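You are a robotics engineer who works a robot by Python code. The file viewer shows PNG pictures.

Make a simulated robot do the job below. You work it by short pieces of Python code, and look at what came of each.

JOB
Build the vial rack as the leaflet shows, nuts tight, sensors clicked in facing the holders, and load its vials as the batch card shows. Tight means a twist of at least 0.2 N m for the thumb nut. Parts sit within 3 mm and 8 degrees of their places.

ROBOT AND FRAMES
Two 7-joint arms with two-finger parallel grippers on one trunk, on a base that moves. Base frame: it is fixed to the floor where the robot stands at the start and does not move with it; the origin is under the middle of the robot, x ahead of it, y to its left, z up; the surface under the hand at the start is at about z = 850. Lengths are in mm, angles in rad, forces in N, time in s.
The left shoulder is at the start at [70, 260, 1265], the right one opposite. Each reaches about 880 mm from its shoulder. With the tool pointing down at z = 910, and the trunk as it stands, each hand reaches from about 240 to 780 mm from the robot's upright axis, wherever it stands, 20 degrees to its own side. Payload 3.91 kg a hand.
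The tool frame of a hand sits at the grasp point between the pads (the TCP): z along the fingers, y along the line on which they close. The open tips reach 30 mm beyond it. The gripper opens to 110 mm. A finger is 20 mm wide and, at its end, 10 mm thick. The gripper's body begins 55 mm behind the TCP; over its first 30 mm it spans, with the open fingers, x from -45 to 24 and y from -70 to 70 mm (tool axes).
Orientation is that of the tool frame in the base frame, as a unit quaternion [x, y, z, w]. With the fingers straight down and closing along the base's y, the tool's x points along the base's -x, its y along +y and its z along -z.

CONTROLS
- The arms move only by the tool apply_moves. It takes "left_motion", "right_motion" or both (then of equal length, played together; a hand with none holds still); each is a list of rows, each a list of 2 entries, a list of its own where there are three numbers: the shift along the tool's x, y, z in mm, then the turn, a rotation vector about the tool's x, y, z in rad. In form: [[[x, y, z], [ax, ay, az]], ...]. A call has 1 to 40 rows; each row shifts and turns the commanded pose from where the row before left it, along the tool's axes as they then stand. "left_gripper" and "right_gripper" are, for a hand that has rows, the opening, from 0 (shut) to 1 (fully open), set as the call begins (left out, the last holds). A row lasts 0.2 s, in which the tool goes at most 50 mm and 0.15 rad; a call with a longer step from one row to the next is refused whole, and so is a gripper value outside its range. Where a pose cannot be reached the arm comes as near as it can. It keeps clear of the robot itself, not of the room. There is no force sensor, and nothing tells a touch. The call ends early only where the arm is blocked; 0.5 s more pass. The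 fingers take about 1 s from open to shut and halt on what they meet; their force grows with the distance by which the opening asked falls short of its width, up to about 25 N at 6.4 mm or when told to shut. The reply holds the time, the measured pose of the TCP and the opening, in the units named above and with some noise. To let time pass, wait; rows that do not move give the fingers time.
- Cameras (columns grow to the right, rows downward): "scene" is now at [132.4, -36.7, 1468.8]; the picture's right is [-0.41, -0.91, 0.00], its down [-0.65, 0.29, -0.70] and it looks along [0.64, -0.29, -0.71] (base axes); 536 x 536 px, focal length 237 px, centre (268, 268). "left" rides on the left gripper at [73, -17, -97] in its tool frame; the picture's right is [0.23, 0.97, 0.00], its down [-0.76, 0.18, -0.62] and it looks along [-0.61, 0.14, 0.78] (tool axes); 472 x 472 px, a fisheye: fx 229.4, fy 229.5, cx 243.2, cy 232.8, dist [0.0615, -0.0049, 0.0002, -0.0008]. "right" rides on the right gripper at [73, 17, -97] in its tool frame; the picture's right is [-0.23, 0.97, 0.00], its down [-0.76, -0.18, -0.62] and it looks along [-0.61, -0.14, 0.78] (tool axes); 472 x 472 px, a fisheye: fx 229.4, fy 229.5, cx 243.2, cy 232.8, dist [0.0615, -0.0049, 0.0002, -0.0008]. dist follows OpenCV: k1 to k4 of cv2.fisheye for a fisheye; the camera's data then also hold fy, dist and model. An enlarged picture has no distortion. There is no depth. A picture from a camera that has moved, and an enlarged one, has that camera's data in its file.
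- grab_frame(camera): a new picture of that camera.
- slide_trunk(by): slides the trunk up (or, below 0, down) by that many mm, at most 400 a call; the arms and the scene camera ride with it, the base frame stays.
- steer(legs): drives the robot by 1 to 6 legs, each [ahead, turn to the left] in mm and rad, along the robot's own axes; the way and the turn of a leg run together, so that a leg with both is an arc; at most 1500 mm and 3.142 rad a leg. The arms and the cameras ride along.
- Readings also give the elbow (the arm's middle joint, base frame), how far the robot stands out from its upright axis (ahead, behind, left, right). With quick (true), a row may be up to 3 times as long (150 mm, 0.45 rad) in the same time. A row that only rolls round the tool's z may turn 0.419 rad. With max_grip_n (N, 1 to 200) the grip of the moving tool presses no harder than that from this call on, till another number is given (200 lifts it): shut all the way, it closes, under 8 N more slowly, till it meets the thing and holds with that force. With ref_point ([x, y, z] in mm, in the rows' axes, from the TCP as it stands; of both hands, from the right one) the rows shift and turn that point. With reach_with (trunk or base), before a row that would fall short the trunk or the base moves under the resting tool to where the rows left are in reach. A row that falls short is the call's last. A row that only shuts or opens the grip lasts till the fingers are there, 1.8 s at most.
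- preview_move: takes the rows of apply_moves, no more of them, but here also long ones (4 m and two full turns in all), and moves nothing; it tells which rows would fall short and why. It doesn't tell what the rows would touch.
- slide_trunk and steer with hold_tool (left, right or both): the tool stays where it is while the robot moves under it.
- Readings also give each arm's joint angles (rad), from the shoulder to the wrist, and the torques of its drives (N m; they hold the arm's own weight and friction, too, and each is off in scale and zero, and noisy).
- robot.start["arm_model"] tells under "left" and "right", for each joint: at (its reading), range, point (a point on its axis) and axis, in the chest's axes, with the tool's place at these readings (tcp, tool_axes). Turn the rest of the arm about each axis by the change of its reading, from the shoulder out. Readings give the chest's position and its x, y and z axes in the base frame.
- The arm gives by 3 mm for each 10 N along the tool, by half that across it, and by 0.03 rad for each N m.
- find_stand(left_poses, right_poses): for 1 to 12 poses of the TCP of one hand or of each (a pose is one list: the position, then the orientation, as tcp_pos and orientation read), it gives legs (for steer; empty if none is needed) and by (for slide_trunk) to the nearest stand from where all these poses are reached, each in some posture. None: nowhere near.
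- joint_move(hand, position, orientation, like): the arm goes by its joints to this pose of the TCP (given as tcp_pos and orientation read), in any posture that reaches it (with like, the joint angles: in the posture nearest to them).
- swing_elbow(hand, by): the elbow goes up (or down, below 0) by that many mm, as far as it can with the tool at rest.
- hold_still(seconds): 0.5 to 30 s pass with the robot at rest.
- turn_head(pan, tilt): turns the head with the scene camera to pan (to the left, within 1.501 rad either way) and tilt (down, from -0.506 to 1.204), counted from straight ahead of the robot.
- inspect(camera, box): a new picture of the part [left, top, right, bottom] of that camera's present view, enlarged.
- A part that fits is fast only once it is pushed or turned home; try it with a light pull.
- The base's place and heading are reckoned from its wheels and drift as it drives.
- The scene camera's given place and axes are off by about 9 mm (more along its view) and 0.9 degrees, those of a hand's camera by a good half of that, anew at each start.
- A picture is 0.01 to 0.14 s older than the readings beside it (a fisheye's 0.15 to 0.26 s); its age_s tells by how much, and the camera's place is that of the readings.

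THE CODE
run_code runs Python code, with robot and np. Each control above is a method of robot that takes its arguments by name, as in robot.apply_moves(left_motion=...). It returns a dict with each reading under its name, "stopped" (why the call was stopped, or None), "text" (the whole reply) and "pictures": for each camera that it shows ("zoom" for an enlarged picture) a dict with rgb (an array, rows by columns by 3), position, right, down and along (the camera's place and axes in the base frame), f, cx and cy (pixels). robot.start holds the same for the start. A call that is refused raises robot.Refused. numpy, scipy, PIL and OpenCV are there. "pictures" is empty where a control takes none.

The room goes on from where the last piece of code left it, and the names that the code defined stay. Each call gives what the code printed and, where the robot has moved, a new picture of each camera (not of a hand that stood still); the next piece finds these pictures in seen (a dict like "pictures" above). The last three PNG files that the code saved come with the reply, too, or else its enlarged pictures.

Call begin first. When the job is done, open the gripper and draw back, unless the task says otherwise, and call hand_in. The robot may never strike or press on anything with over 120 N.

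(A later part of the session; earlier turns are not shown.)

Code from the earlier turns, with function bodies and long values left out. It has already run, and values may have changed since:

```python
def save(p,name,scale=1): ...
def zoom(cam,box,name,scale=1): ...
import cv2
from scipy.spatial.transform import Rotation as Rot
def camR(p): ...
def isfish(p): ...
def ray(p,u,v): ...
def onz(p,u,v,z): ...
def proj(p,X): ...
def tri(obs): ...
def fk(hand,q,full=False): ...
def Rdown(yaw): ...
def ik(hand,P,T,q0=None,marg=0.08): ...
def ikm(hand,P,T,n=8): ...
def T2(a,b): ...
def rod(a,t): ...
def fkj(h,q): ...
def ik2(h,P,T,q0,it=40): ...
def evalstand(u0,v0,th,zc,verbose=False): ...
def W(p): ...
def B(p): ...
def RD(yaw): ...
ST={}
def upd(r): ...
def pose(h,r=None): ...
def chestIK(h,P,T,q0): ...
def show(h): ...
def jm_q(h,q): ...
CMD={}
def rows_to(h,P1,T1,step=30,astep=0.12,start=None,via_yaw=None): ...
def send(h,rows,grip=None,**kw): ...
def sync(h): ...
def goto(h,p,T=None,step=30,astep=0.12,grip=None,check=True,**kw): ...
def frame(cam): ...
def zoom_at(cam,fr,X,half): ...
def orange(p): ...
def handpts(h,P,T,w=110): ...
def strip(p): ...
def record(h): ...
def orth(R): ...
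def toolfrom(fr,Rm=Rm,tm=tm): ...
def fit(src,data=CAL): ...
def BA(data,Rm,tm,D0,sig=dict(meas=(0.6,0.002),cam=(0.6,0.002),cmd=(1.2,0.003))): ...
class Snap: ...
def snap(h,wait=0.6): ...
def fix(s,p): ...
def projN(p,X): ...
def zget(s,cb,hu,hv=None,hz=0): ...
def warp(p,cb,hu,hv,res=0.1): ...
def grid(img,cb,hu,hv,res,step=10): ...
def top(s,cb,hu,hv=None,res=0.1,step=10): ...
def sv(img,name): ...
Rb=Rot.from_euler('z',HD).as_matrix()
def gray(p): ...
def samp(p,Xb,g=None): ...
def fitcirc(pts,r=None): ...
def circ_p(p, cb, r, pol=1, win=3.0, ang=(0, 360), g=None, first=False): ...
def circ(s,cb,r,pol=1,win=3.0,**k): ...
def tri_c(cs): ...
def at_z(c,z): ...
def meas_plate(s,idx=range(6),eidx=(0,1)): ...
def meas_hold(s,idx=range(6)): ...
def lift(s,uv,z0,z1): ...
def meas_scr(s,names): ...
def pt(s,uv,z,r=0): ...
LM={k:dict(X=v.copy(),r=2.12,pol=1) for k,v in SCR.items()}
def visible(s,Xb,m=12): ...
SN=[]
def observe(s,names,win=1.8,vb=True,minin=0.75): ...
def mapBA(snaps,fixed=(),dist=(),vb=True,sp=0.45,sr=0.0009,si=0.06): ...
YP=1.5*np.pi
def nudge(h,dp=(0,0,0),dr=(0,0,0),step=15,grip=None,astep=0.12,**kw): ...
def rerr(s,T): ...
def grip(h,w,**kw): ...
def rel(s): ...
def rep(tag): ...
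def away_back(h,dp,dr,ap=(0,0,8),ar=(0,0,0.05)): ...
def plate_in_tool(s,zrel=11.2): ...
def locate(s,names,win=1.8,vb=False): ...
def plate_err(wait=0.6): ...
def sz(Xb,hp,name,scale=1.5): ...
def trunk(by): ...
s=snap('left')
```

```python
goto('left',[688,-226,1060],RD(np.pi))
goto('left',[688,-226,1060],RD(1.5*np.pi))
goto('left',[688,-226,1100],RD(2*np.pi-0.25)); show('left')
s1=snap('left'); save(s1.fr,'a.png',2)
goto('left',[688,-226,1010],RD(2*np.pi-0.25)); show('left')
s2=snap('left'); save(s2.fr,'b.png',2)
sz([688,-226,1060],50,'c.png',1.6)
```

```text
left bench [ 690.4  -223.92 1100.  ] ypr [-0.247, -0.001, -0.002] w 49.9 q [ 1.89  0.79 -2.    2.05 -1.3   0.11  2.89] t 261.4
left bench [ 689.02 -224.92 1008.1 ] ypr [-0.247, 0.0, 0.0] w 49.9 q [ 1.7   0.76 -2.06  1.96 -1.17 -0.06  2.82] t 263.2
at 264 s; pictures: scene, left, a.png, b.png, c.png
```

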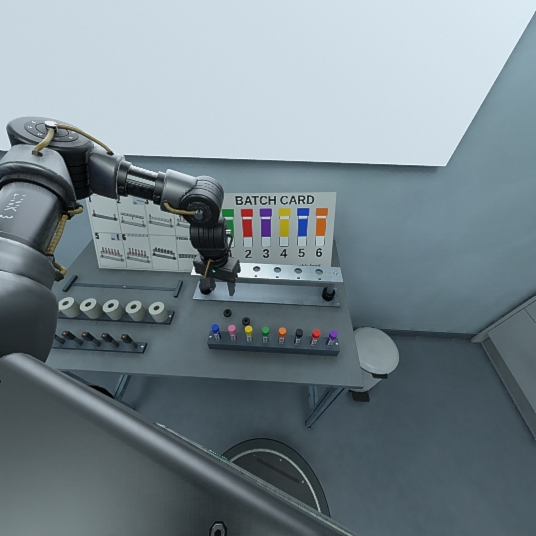

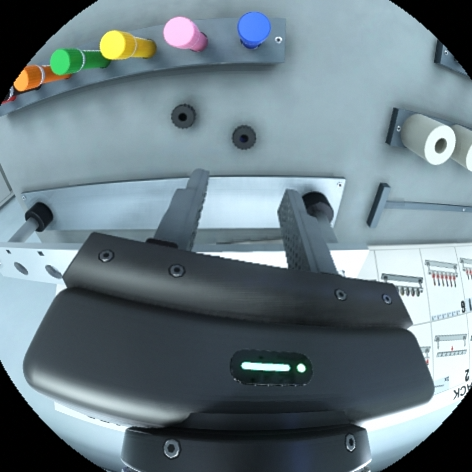

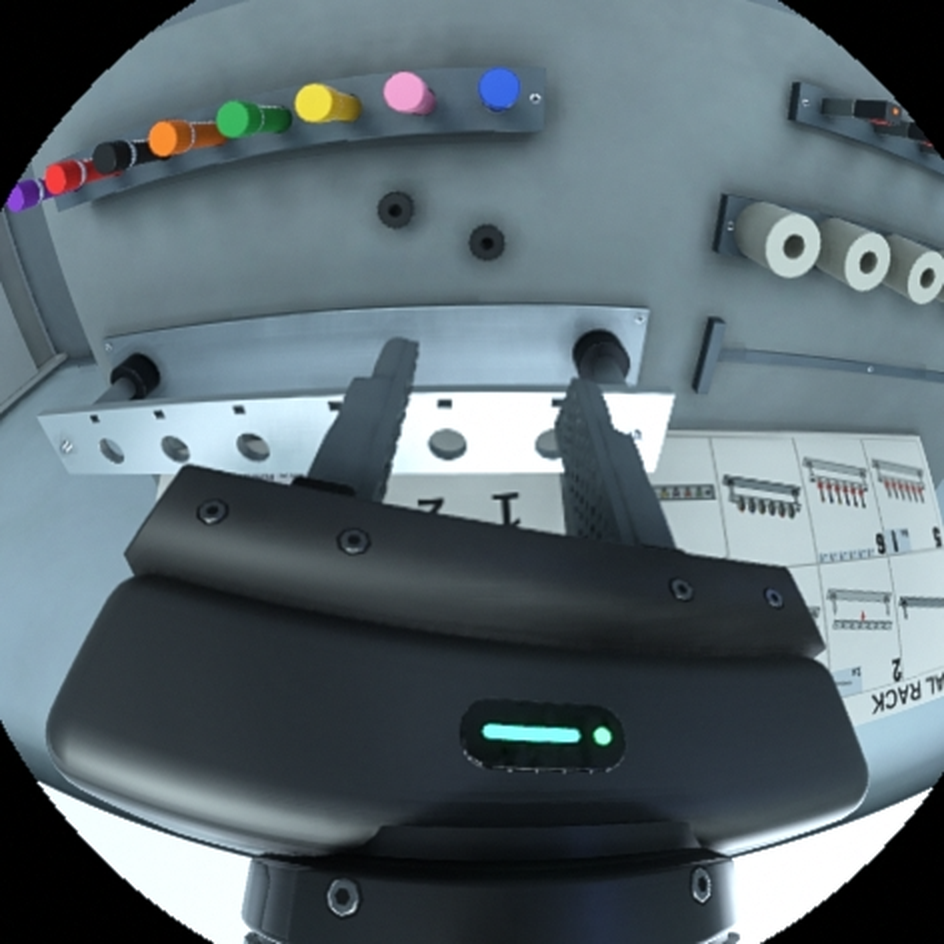

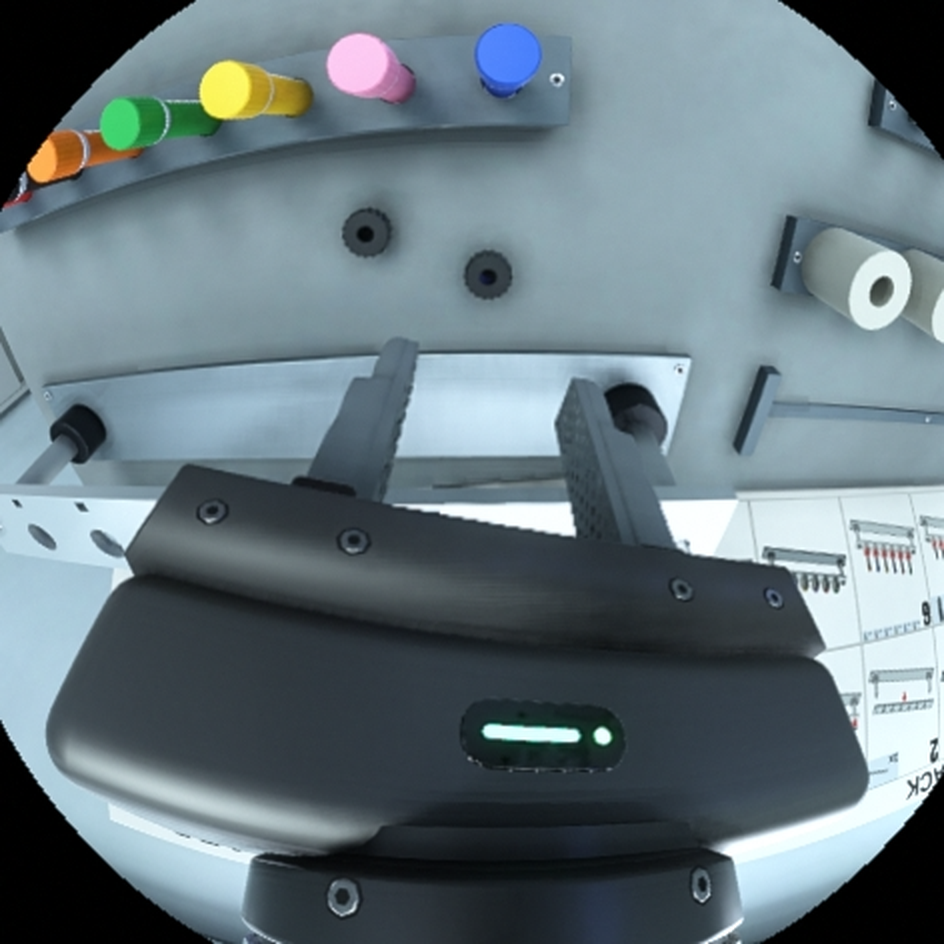

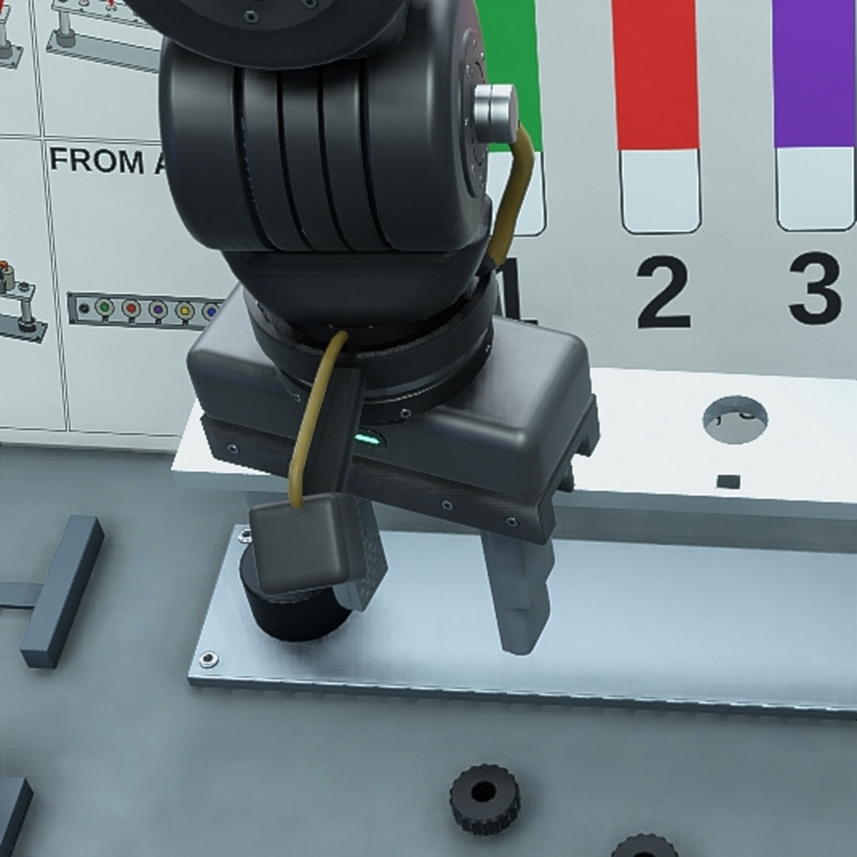

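```python
F1=fix(s1,s1.fr);F2=fix(s2,s2.fr)
for n,a,b in (('yellow',(315,103),(226,90)),('green',(235,119),(121,124)),('pink',(404,92),(355,62)),('leaf num2',(896,669),None)):
    if b: X,e=tri([(F1,a[0]/2,a[1]/2),(F2,b[0]/2,b[1]/2)]); print(n,B(X),e)
goto('left',[688,-300,1060],RD(1.5*np.pi-0.12)); show('left')
s3=snap('left'); save(s3.fr,'a.png',2)
zp=sz([688,-300,1130],55,'b.png',1.7)
sc=frame('scene'); save(sc,'c.png',1.7)
```

```text
yellow [ 588.32 -309.74  955.84] [array([ 0.1, -0.4]), array([-0.1,  0.6])]
green [ 588.36 -354.7   955.85] [array([ 0. , -0.3]), array([0. , 0.5])]
pink [ 589.64 -262.73  968.17] [array([ 0.2, -0.3]), array([-0.4,  0.5])]
left bench [ 689.94 -298.24 1058.9 ] ypr [-1.693, -0.002, -0.004] w 49.9 q [ 1.84  0.56 -2.1   1.94 -1.13  0.08  1.55] t 266.8
at 267 s; pictures: scene, left, a.png, b.png, c.png
```

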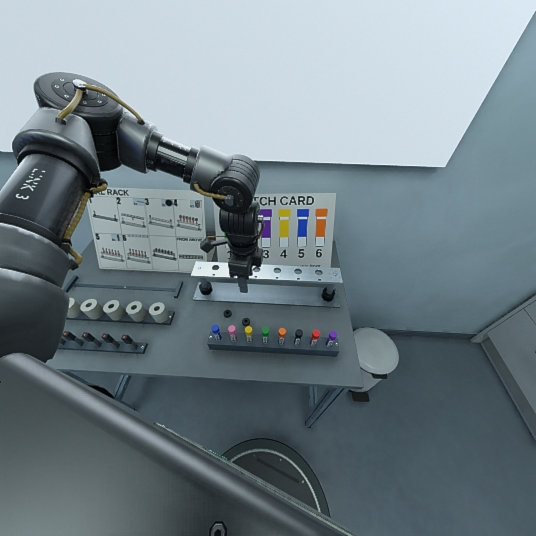

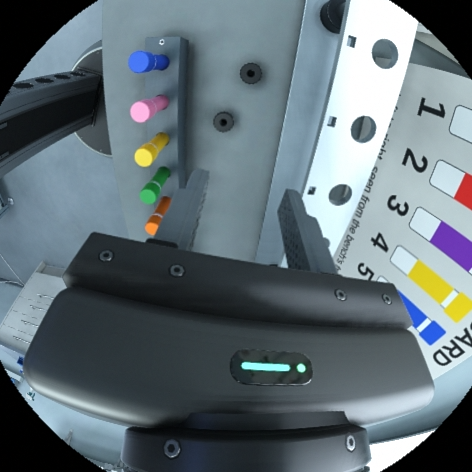

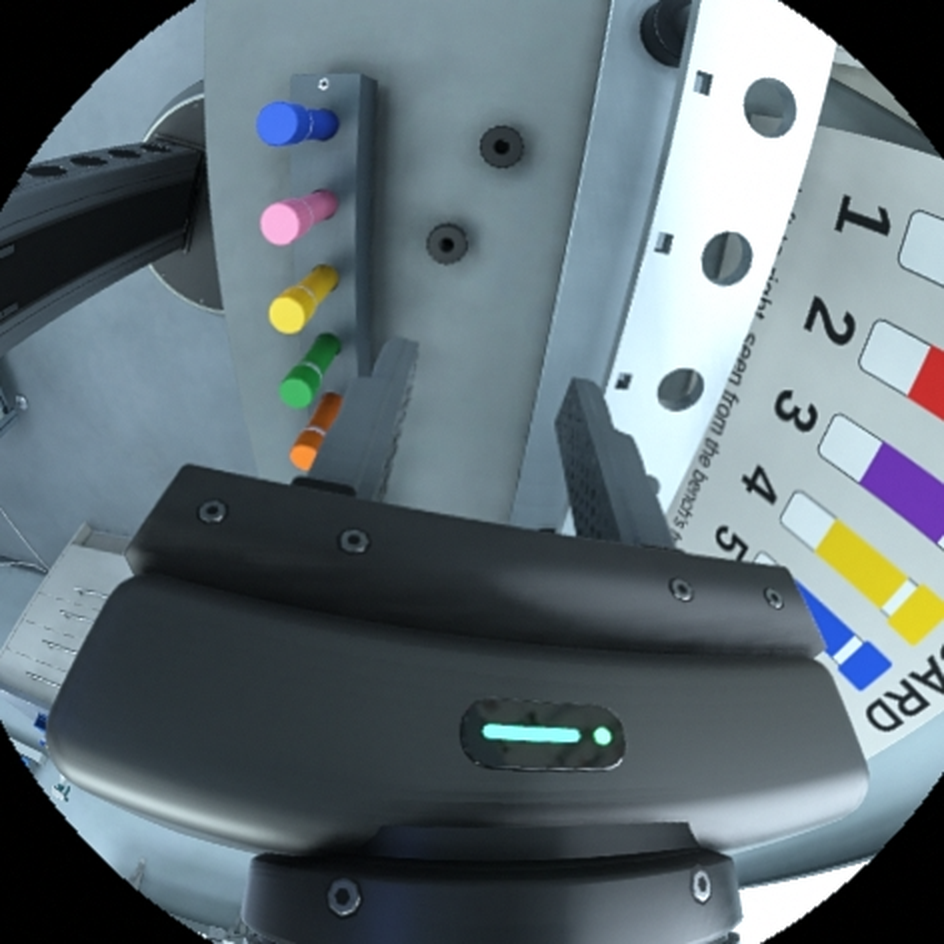

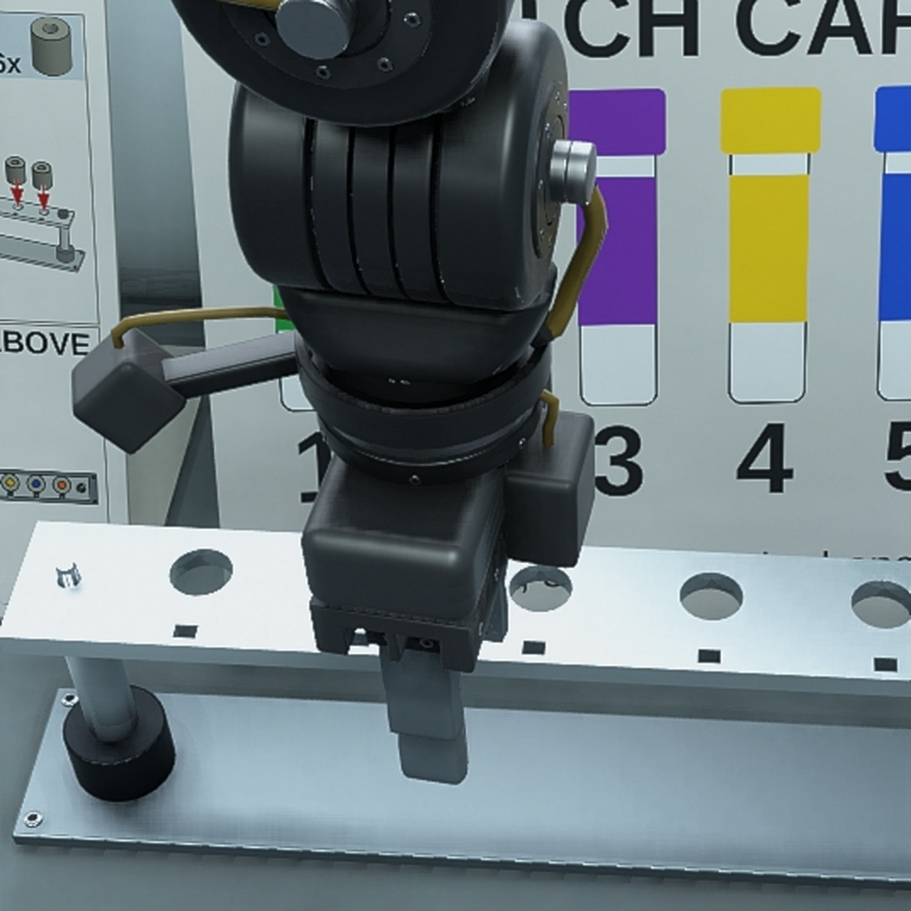

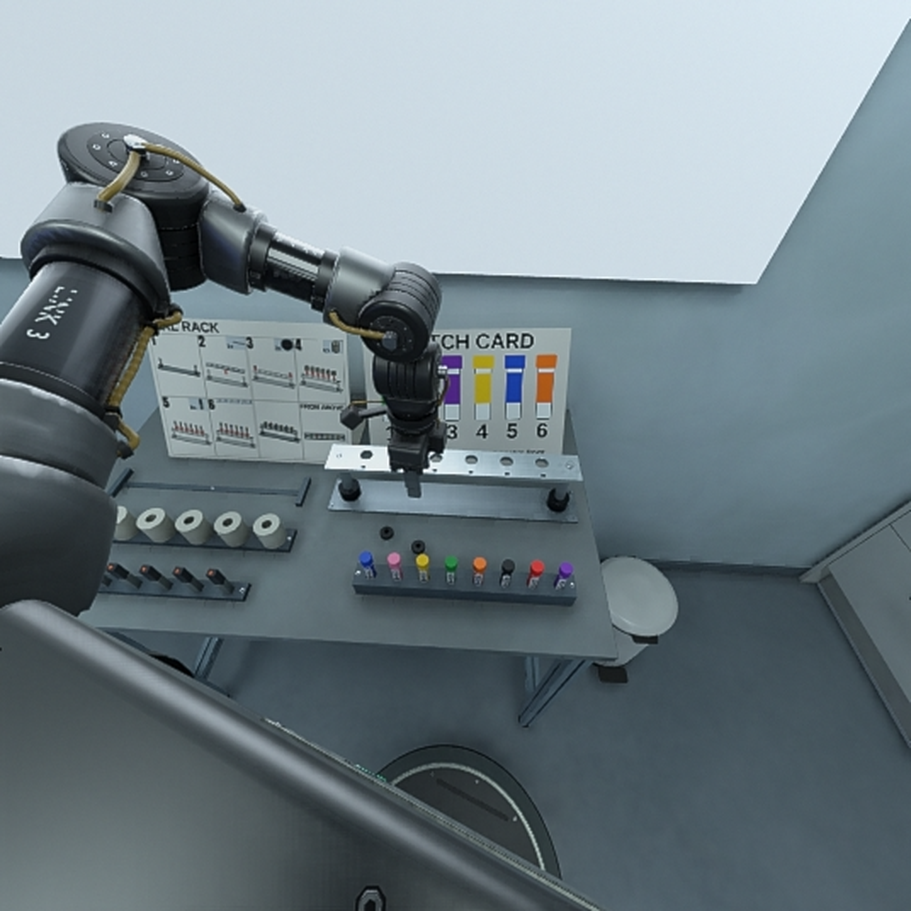

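```python
F3=fix(s3,s3.fr)
for n,a,b in (('yellow',(315,103),(287,314)),('green',(235,119),(295,393)),('pink',(404,92),(280,224)),('blue',(499,88),(278,122))):
    X,e=tri([(F1,a[0]/2,a[1]/2),(F3,b[0]/2,b[1]/2)]); print(n,B(X),e)
for n,a,b in (('bluecap',(514,361),(864,668)),('yelcap',(483,362),(918,617)),('4',(481,431),(758,481)),('5',(511,431),(732,548))):
    X,e=tri([(sc,a[0]/1.7,a[1]/1.7),(F3,b[0]/2,b[1]/2)]); print(n,B(X),e)
for n,a,b in (('leaf 2',(203,342),(896,669)),('leaf 6',(211,404),(881,545))):
    X,e=tri([(sc,a[0]/1.7,a[1]/1.7),(F1,b[0]/2,b[1]/2)]); print(n,B(X),e)
print(B(onz(F3,818/2,123/2,850)))
```

```text
yellow [ 588.35 -310.67  953.  ] [array([ 0.2, -0.1]), array([0. , 0.2])]
green [ 588.74 -355.27  955.53] [array([-0.3,  0.1]), array([-0.1, -0.3])]
pink [ 588.27 -265.2   953.02] [array([ 0.2, -0. ]), array([0. , 0.2])]
blue [ 588.06 -218.95  951.58] [array([0.6, 0. ]), array([-0. ,  0.7])]
bluecap [ 967.91 -453.5  1063.  ] [array([-0.4, -1.1]), array([-2.5, -1. ])]
yelcap [ 959.53 -390.64 1063.81] [array([-0.5, -1.1]), array([-3. , -0.9])]
4 [ 891.03 -395.93  937.57] [array([ 0.1, -1.3]), array([-2.7, -1.8])]
5 [ 895.51 -459.3   942.43] [array([ 0.1, -2.4]), array([-4.4, -2.9])]
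leaf 2 [ 985.98  191.04 1071.74] [array([ 1.2, -1.4]), array([ 1.8, -2.6])]
leaf 6 [937.33 213.61 943.24] [array([ 0.5, -1.7]), array([ 0.6, -3. ])]
[ 896.28 -154.58  850.  ]
at 267 s; pictures: none, as the robot has not moved
```

```python
YN=2*np.pi-0.25
goto('left',[687,-226,1040],RD(YN))
goto('left',[686.5,-226.5,950],RD(YN),step=15)
def tgt_rel(s,cb,r,pol=1,win=2.5,**k):
    c=circ(s,cb,r,pol,win=win,**k); return c['c']-B(s.P),c
s=snap('left'); d,c=tgt_rel(s,LM['N1']['X'],4.98); print(d,c['r'],c['inl'],rerr(s,RD(YN))*1000)
nudge('left',[d[0],d[1],-45],step=12)
s=snap('left'); d,c=tgt_rel(s,LM['N1']['X'],4.98); print(d,c['r'],c['inl'],rerr(s,RD(YN))*1000); show('left')
save(s.fr,'a.png',2); sz([688,-226,950],40,'b.png',1.5)
```

```text
[ -1.33  -1.   -84.03] 4.737632289188027 0.7444444444444445 [ 1.55  3.47 -4.4 ]
[  1.71  -1.   -40.26] 4.743273599833173 0.7111111111111111 [ 1.23  3.22 -3.45]
left bench [ 686.77 -225.44  906.  ] ypr [-0.245, -0.004, -0.001] w 49.9 q [ 1.46  0.72 -2.08  1.79 -1.02 -0.21  2.7 ] t 274.7
at 275 s; pictures: scene, left, a.png, b.png
```

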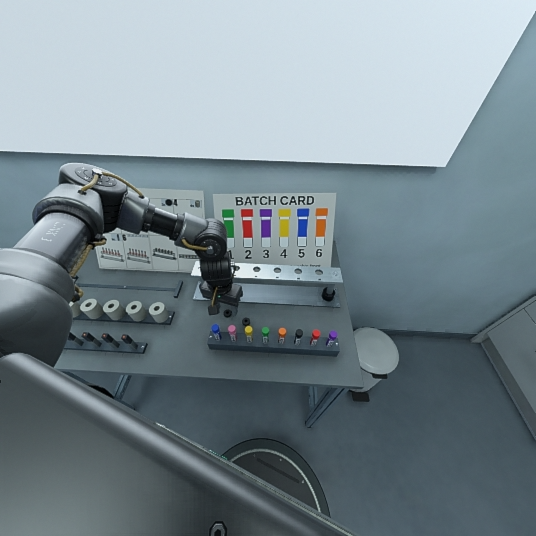

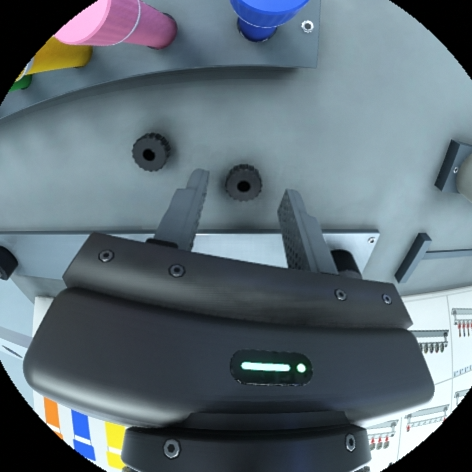

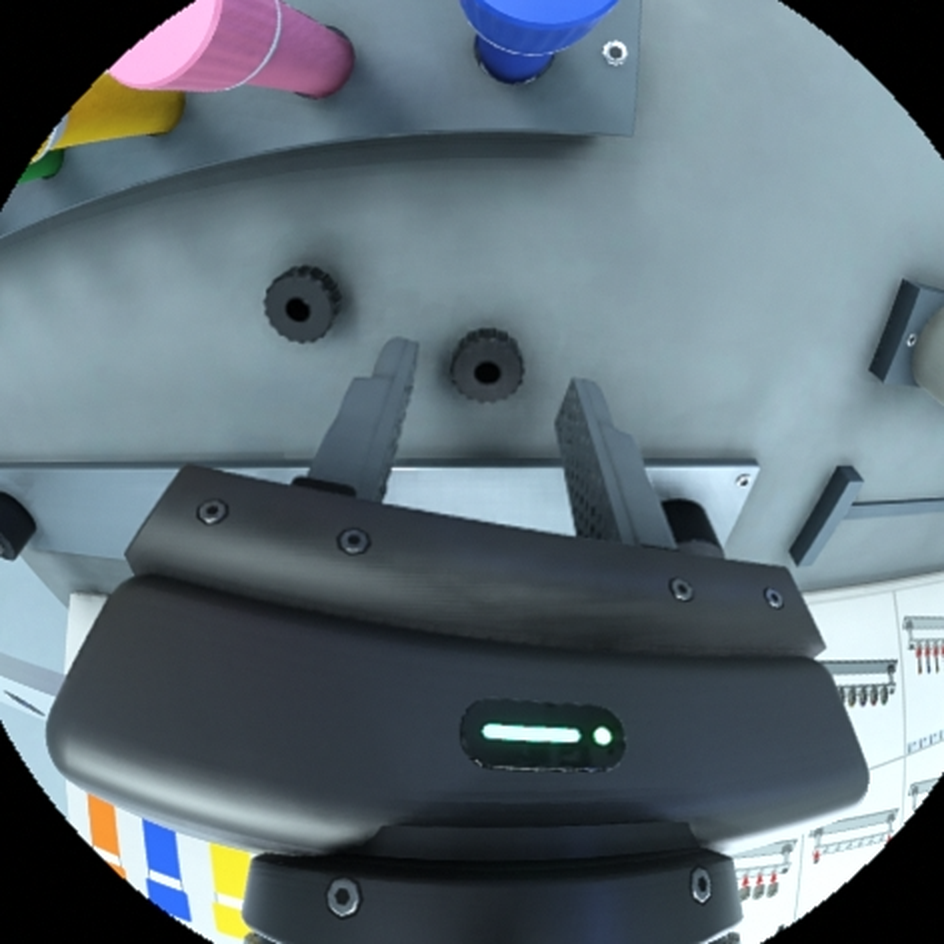

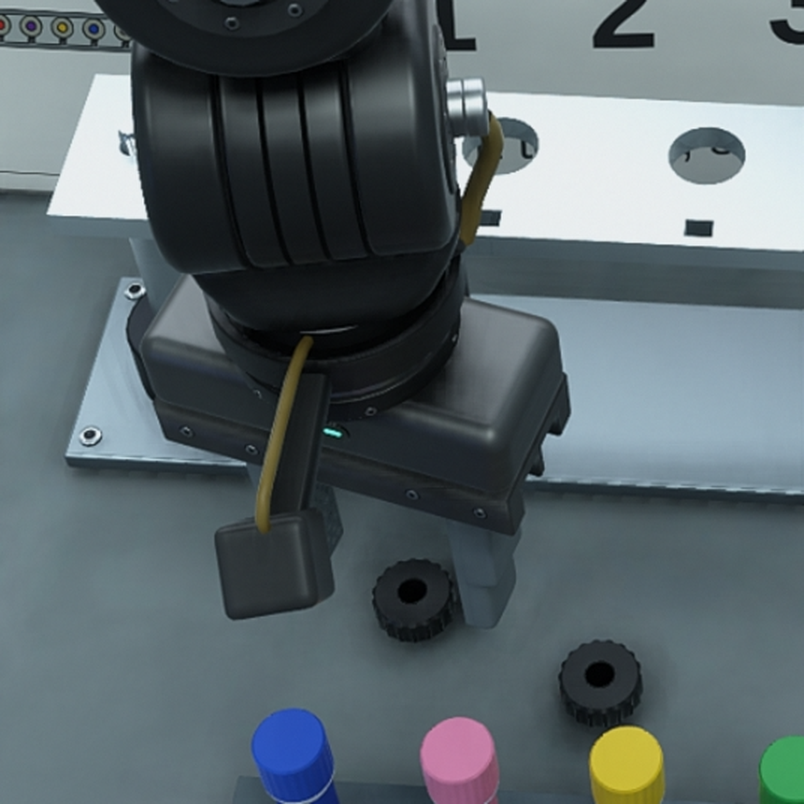

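```python
nudge('left',[d[0]-0.3,d[1],-22.5],[0.001,0.003,0],step=8)
s=snap('left'); d,c=tgt_rel(s,LM['N1']['X'],4.98); print(d,c['r'],c['inl'],rerr(s,RD(YN))*1000); show('left')
d,c=tgt_rel(s,c['c'],12.05,-1,0.7); print(d,c['r'],c['inl'])
sv(top(s,c['c'],22,22,0.05,5),'a.png')
```

```text
[ -0.4   -0.24 -18.14] 4.751846769026638 0.6777777777777778 [ 1.3   2.98 -3.66]
left bench [ 688.33 -225.43  884.3 ] ypr [-0.245, -0.004, -0.001] w 49.9 q [ 1.41  0.7  -2.08  1.73 -0.98 -0.22  2.66] t 276.4
[ -0.77  -0.21 -18.14] 12.138739986528218 0.5555555555555556
at 276 s; pictures: scene, left, a.png
```

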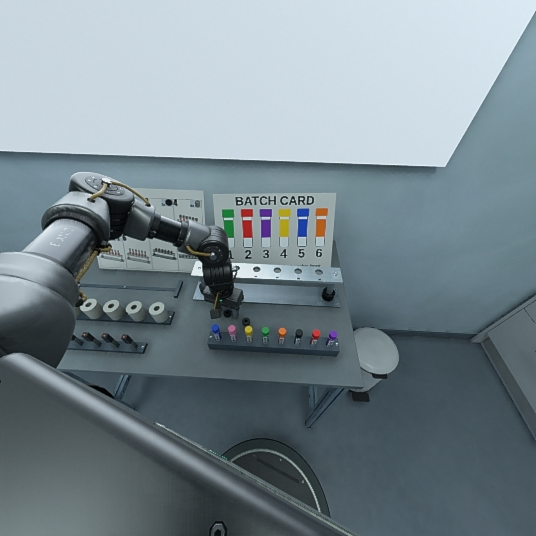

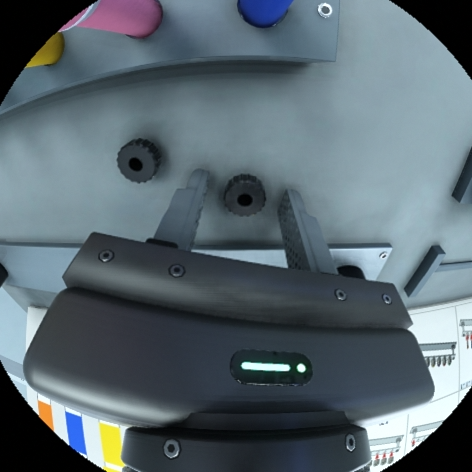

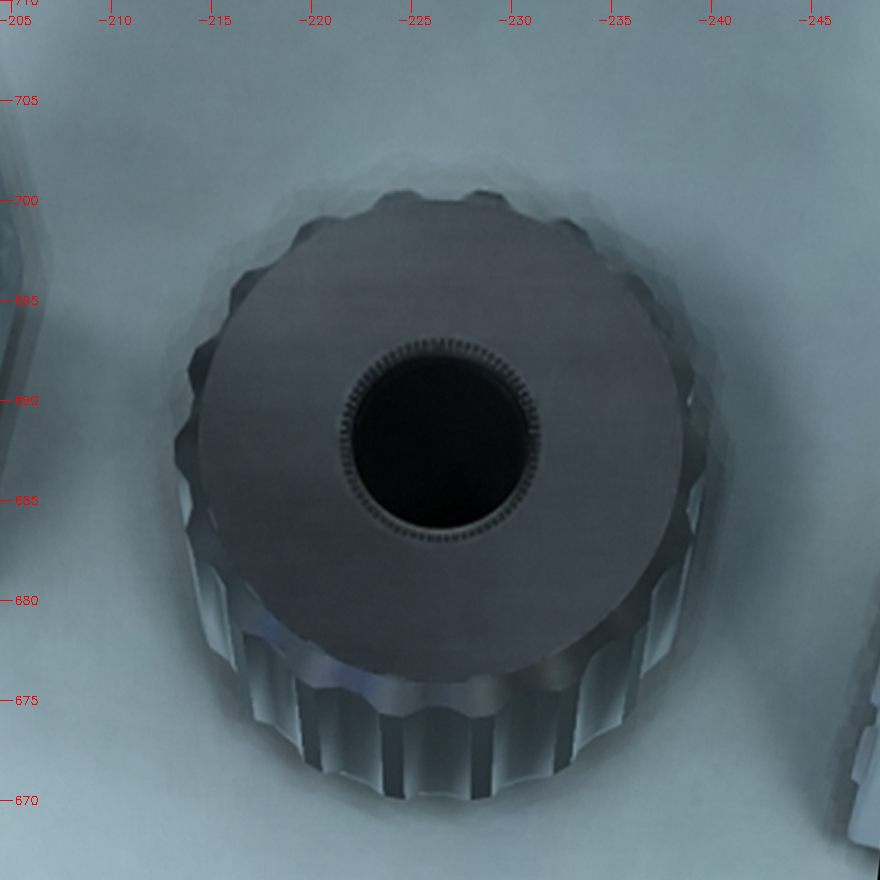

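```python
nudge('left',[-0.6,0,-0.8])
s=snap('left'); d,c=tgt_rel(s,LM['N1']['X'],4.98); print(d)
print(grip('left',0))
s=snap('left'); d,c=tgt_rel(s,LM['N1']['X'],4.98); print(d,B(s.P))
nudge('left',[0,0,30],step=10); nudge('left',[0,0,130],step=25); show('left')
def toolview(s,ct,h=20,res=0.05):
    # rectified view in tool frame (tool -x up), plane z=ct[2]
    Pb=B(s.P);Tb=Rb.T@s.T; zz=fix(s,zget(s,Pb+Tb@np.array(ct,float),h))
    xs=ct[0]-h+(np.arange(int(2*h/res))+.5)*res; ys=ct[1]+h-(np.arange(int(2*h/res))+.5)*res
    X,Y=np.meshgrid(xs,ys,indexing='ij'); Q=np.stack([X,Y,np.full_like(X,ct[2])],-1)@s.T.T+s.P
    px=(projN(zz,Q)-.5).astype(np.float32); im=cv2.remap(zz['rgb'],px[...,0],px[...,1],cv2.INTER_CUBIC)
    im=np.clip(255*(im/255.)**0.7,0,255).astype(np.uint8)
    for k in range(-20,21,5):
        a=int((k-ct[0]+h)/res); cv2.line(im,(0,a),(10,a),(255,0,0),1); cv2.putText(im,'%d'%k,(12,a+4),0,0.4,(255,0,0),1)
        b=int((ct[1]+h-k)/res); cv2.line(im,(b,0),(b,10),(255,0,0),1); cv2.putText(im,'%d'%k,(b-6,22),0,0.4,(255,0,0),1)
    a=int((0-ct[0]+h)/res);b=int((ct[1]+h)/res); cv2.drawMarker(im,(b,a),(255,0,0),cv2.MARKER_CROSS,14,1)
    return im
def circ_tool(s,ct,r,pol,win,**k):
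    # circle on a plane normal to tool z; returns centre in the tool frame
    Pb=B(s.P);Tb=Rb.T@s.T; zz=zget(s,Pb+Tb@np.array(ct,float),r+win+2)
    v=Snap(); v.h=s.h; v.P=np.zeros(3); v.T=Rb
    c=circ_p(fix(v,zz),ct,r,pol,win,**k); return c
s=snap('left'); sv(toolview(s,[0,0,17.5]),'a.png')
c=circ_tool(s,[0,0,17.5],12.05,-1,1.2); print(c['c'],c['r'],c['inl'])
c=circ_tool(s,[0,0,17.5],4.7,1,1.2); print(c['c'],c['r'],c['inl'])
```

```text
[ -0.43  -0.24 -15.48]
24.5
[ -0.46   0.21 -15.37] [ 688.71 -226.23  881.33]
left bench [ 689.33 -226.81 1042.7 ] ypr [-0.245, -0.004, -0.001] w 24.5 q [ 1.71  0.79 -1.96  2.   -1.27 -0.03  2.85] t 282.0
[-0.31  0.37 17.5 ] 12.194828886319195 0.8111111111111111
[-0.39  0.4  17.5 ] 5.087567903896863 0.9888888888888889
at 283 s; pictures: scene, left, a.png
```

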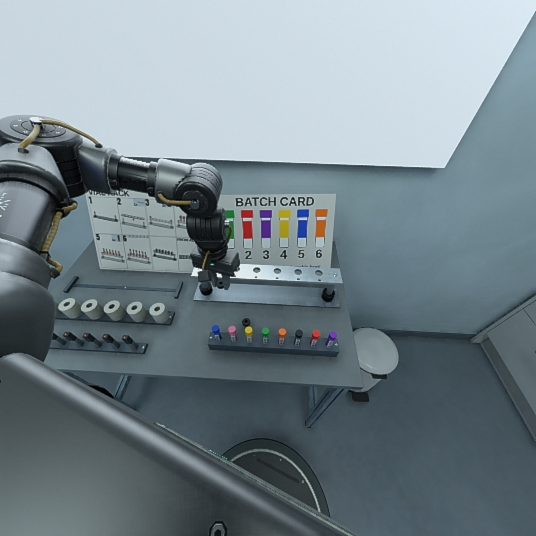

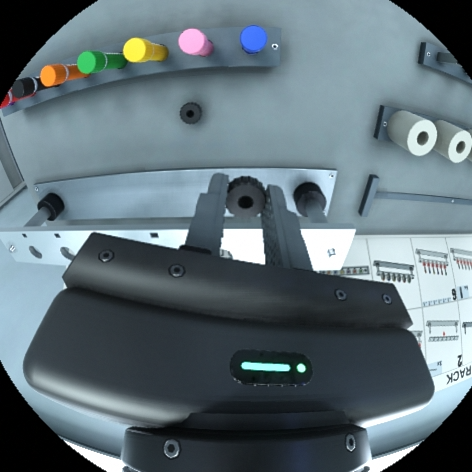

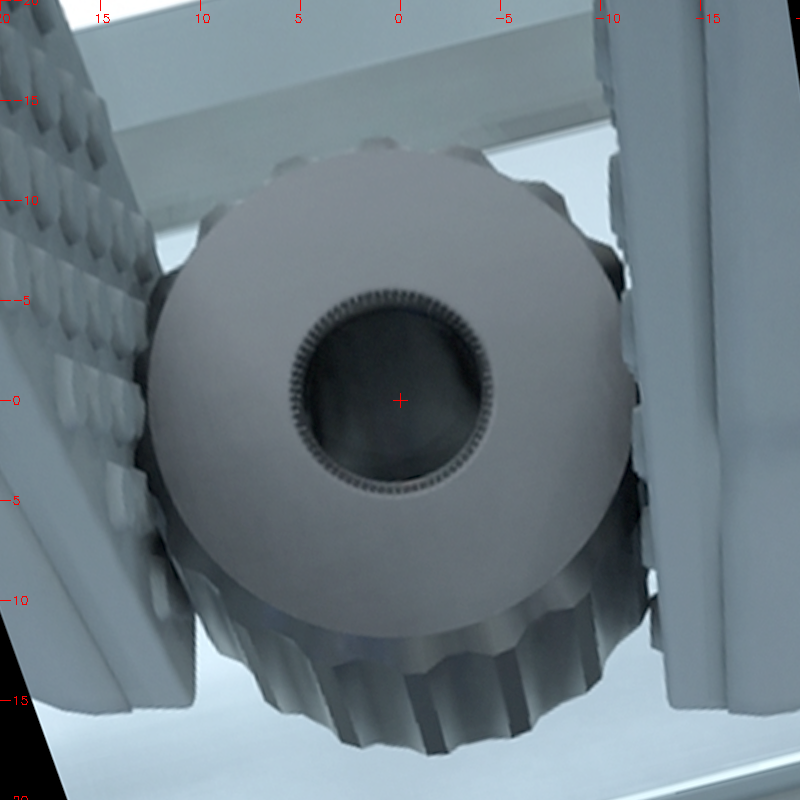

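```python
PD=[('P%d'%i,'P%d'%(i+1),66) for i in range(4)]
mapBA(SN,dist=[('TL','TR',430),('LF','RF',494),('LB','RB',494),('LF','LB',64),('RF','RB',64)]+PD,vb=False)
for k in LM: print(k,LM[k]['X'])
NUT=np.array([0.65,0.1,31.7])
YS=2*np.pi+0.1
goto('left',[740,-180,1060],RD(YN))
goto('left',[778.3,-135.2,1055],RD(YS)); show('left')
def nut_err(stud,names,wait=0.6):
    s=snap('left',wait); locate(s,names); e=s.Pb+s.Tb@NUT-LM[stud]['X']
    tilt=np.cross(s.Tb[:,2],[0,0,-1.])
    print('err',e,'tilt',tilt[:2]*1000,list(s.obs),'corr',s.corr[:3],'z-cmd %.2f'%(s.Pb[2]-s.cmd[0][2]),'tq',ST['left_joint torques']); return e,tilt,s
e,tilt,s=nut_err('TL',['LF','P0','P1','P2','TL'])
save(s.fr,'a.png',2)
```

```text
LB [ 810.25 -103.04  859.83]
LF [ 746.24 -103.1   859.83]
RB [ 810.51 -597.04  859.83]
RF [ 746.5  -597.1   859.83]
N1 [ 687.76 -226.16  865.97]
N2 [ 661.15 -290.76  865.84]
TL [ 778.31 -135.08  985.85]
TR [ 778.71 -565.08  985.85]
VL [ 585.4 -193.1  885. ]
VR [ 585.7 -568.   885. ]
P0 [ 784.88 -185.13  977.69]
P1 [ 784.97 -251.14  977.69]
P2 [ 785.08 -317.14  977.69]
P3 [ 785.18 -383.14  977.68]
P4 [ 785.28 -449.14  977.68]
P5 [ 785.39 -515.1   977.9 ]
left bench [ 779.2  -133.62 1056.6 ] ypr [0.1, -0.004, -0.004] w 24.5 q [ 1.75  0.92 -1.98  1.64 -1.3   0.09  2.72] t 284.8
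err [ 1.06  2.07 38.9 ] tilt [1.82 5.87] ['LF', 'P0', 'P1', 'P2', 'TL'] corr [ 0.34  0.7  -0.26] z-cmd 1.45 tq [17.42, -3.19, 5.58, -1.5, 0.11, 0.13, 0.0]
at 285 s; pictures: scene, left, a.png
```

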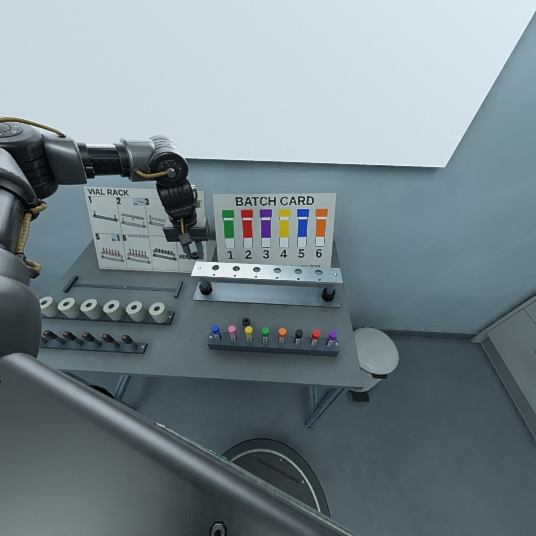

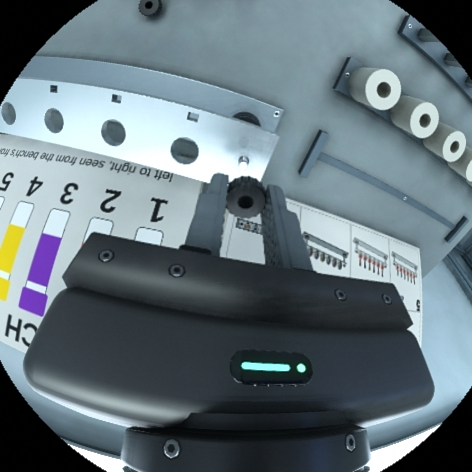

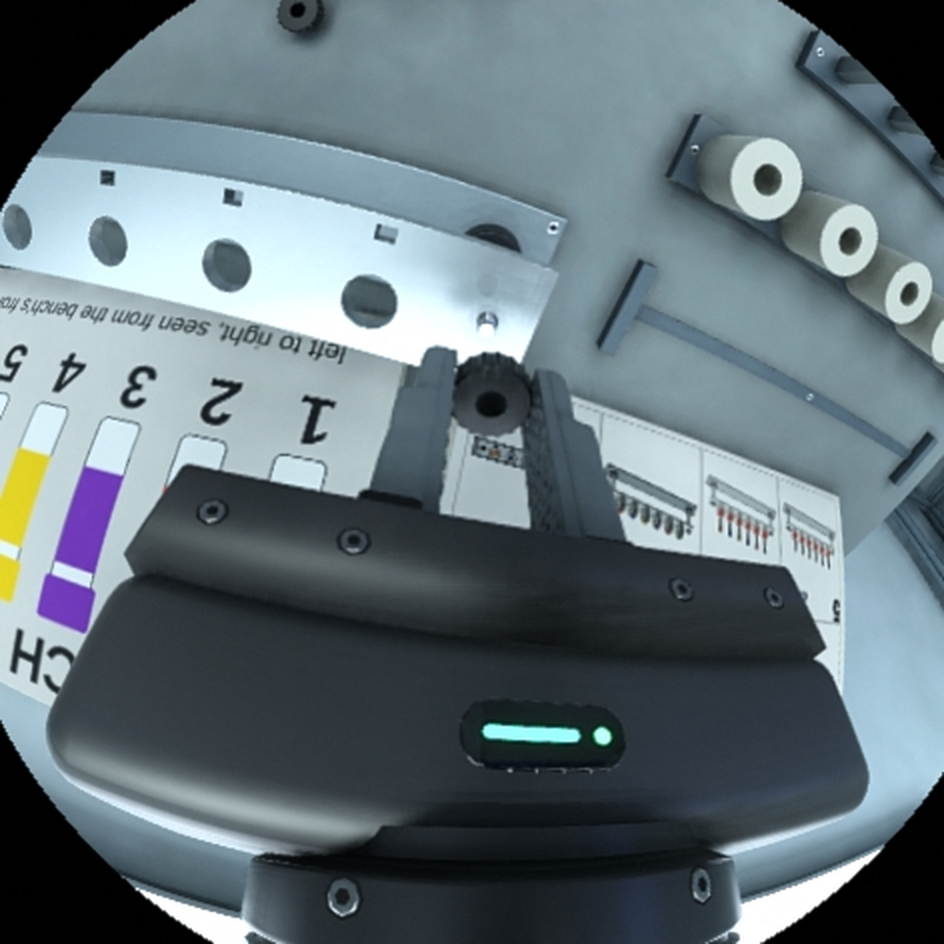

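```python
NL=['LF','P0','P1','P2']
nudge('left',[-e[0],-e[1],3-e[2]],[-tilt[0]*0+tilt[0],tilt[1],0],step=10)
for it in range(6):
    e,tilt,s=nut_err('TL',NL)
    if np.hypot(*e[:2])<0.5: break
    nudge('left',[-0.8*e[0],-0.8*e[1],0.8*(2.5-e[2])])
trunk(-e[2]); e,tilt,s=nut_err('TL',NL)
for k in range(4):
    trunk(-1.2); e,tilt,s=nut_err('TL',NL)
    if s.Pb[2]-s.cmd[0][2]>3.2: break
sv(toolview(s,[0,0,15.8]),'a.png')
```

```text
err [-1.07 -0.59  2.03] tilt [ 1.95 -2.27] ['LF', 'P0', 'P1', 'P2'] corr [-0.25  0.45  0.21] z-cmd 0.47 tq [17.53, -1.75, 5.35, -1.41, 0.09, 0.14, 0.03]
err [0.05 0.51 1.84] tilt [ 2.11 -2.57] ['LF', 'P0', 'P1', 'P2'] corr [ 0.26 -0.66  0.02] z-cmd -0.09 tq [17.16, -2.04, 5.33, -1.45, 0.08, 0.14, 0.01]
err [0.2  0.53 2.63] tilt [ 2.09 -1.93] ['LF', 'P0', 'P1', 'P2'] corr [ 0.38 -0.14  0.4 ] z-cmd 0.17 tq [17.15, -2.09, 5.35, -1.46, 0.11, 0.13, 0.01]
err [0.35 0.49 2.37] tilt [ 2.08 -1.94] ['LF', 'P0', 'P1', 'P2'] corr [ 0.43 -0.16  0.4 ] z-cmd 0.02 tq [17.21, -2.35, 5.4, -1.34, 0.07, 0.1, 0.03]
err [0.38 0.48 2.4 ] tilt [ 2.08 -1.89] ['LF', 'P0', 'P1', 'P2'] corr [ 0.45 -0.17  0.43] z-cmd -0.06 tq [17.26, -1.89, 5.26, -1.52, 0.08, 0.12, 0.01]
err [ 0.67 -0.62  2.15] tilt [ 1.79 -2.72] ['LF', 'P0', 'P1', 'P2'] corr [0.14 0.56 0.24] z-cmd -0.39 tq [17.38, -1.68, 5.31, -1.4, 0.09, 0.13, 0.01]
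err [ 0.92 -0.54  0.63] tilt [ 1.97 -2.09] ['LF', 'P0', 'P1', 'P2'] corr [-0.37 -0.41 -0.45] z-cmd -0.03 tq [16.81, -2.35, 5.32, -1.45, 0.07, 0.14, 0.02]
err [ 0.88 -0.51 -0.6 ] tilt [ 1.87 -2.07] ['LF', 'P0', 'P1', 'P2'] corr [ 0.66 -0.6   0.03] z-cmd -0.07 tq [17.67, -1.91, 5.24, -1.36, 0.09, 0.12, -0.01]
err [ 0.59 -0.15 -1.99] tilt [ 1.64 -3.11] ['LF', 'P0', 'P1', 'P2'] corr [ 0.64 -0.02  1.18] z-cmd -0.26 tq [17.74, -3.06, 5.58, -1.68, 0.35, -0.02, 0.01]
err [ 0.29  0.04 -3.18] tilt [ 0.43 -3.33] ['LF', 'P0', 'P1', 'P2'] corr [ 0.07  0.48 -0.29] z-cmd -0.25 tq [18.29, -3.89, 6.04, -1.77, 0.66, 0.11, 0.05]
err [ 0.28  0.04 -3.16] tilt [-0.92 -1.89] ['LF', 'P0', 'P1', 'P2'] corr [ 0.02  0.44 -0.29] z-cmd 0.97 tq [16.98, -3.54, 5.68, -1.11, 0.76, 0.22, 0.04]
at 299 s; pictures: scene, right, left, a.png
```

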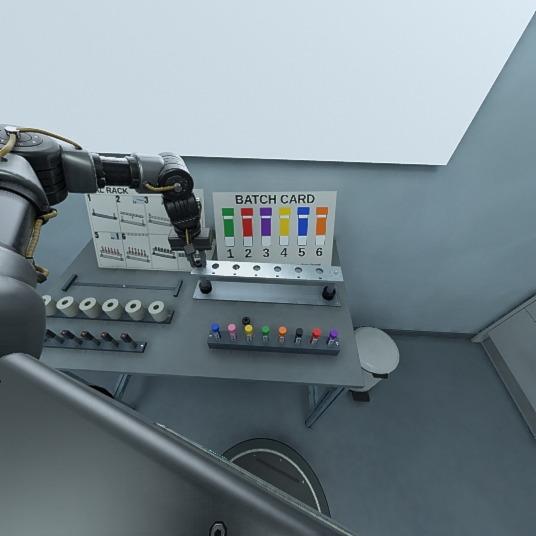

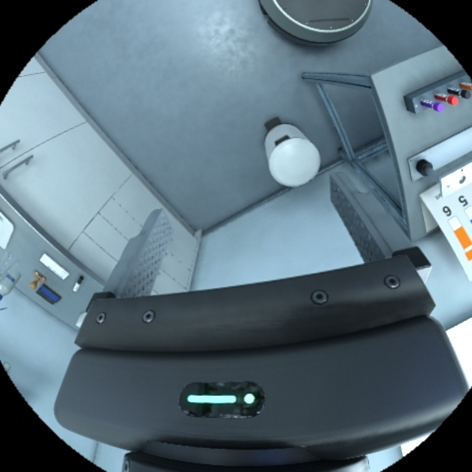

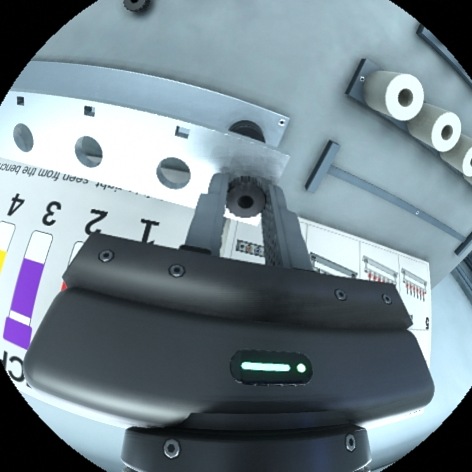

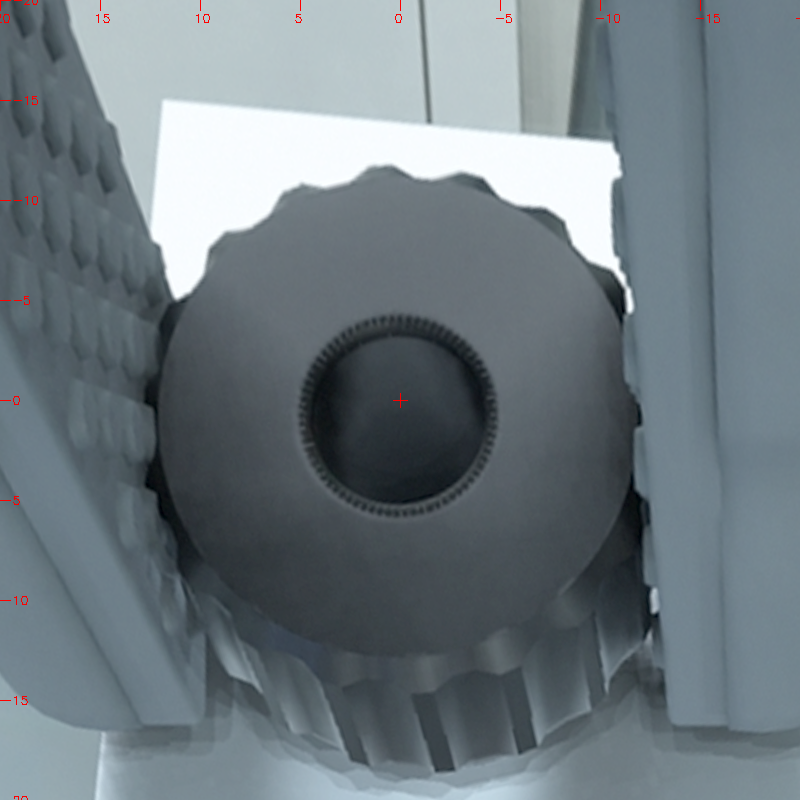

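```python
def turn(h,ang,dz=0.,ct=(0,0,0),astep=0.14,grip=None):
    # ang>0: clockwise seen from above (about tool +z); about the vertical through tool point ct
    P0,T0=CMD[h]; C=P0+T0@np.array(ct,float); n=int(np.ceil(abs(ang)/astep)); rows=[]; Pp,Tp=P0,T0
    for i in range(1,n+1):
        R=Rot.from_rotvec(T0[:,2]*ang*i/n).as_matrix(); Ti=R@T0; Pi=C+R@(P0-C)+[0,0,dz*i/n]
        rows.append([(Tp.T@(Pi-Pp)).round(5).tolist(),[0,0,ang/n]]); Pp,Tp=Pi,Ti
    r=send(h,rows,grip); CMD[h]=(Pp,Tp)
    if r['stopped']: print(r['text']); raise RuntimeError('stopped')
    return r
nudge('left',[-0.7,0.6,0]); e,tilt,s=nut_err('TL',NL)
NL=['LF','LB','P0','P1','P2']
for k in range(4):
    turn('left',1.38,-1.25*1.38/6.283,NUT); e,tilt,s=nut_err('TL',NL); print('   q7',ST['left_joint angles'][6],ST['left_gripper_width'])
sv(toolview(s,[0,0,15.8]),'a.png')
```

```text
err [ 0.29  0.05 -3.18] tilt [ 0.72 -2.02] ['LF', 'P0', 'P1', 'P2'] corr [ 0.01  0.49 -0.28] z-cmd 0.96 tq [16.42, -2.13, 5.21, -1.06, 0.47, 0.17, -0.02]
err [ 0.07 -0.1  -3.37] tilt [0.68 1.33] ['LF', 'LB'] corr [ 0.06 -0.97 -0.03] z-cmd 1.04 tq [15.84, -3.49, 4.58, -1.08, 0.16, 0.42, 0.01]
   q7 1.381 24.2
err [-0.16 -0.25 -3.71] tilt [-4.97 -0.5 ] ['LF', 'LB', 'P1'] corr [-0.2   0.45 -0.57] z-cmd 0.97 tq [15.15, -3.56, 4.47, -0.78, 0.18, 0.39, 0.02]
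   q7 0.0 24.2
err [-0.15  0.22 -3.97] tilt [-1.78 -2.66] ['LB', 'P0', 'P1'] corr [ 0.81 -0.56 -0.28] z-cmd 0.98 tq [17.24, -3.88, 5.15, -1.83, 0.19, 0.07, 0.01]
   q7 -1.379 24.2
err [ 0.19  0.26 -4.22] tilt [-3.09 -0.56] ['LF', 'P0', 'P1'] corr [ 0.07  0.04 -0.15] z-cmd 1.01 tq [17.21, -3.58, 5.06, -1.89, 0.17, 0.14, 0.06]
   q7 -2.749 24.2
at 312 s; pictures: scene, left, a.png
```

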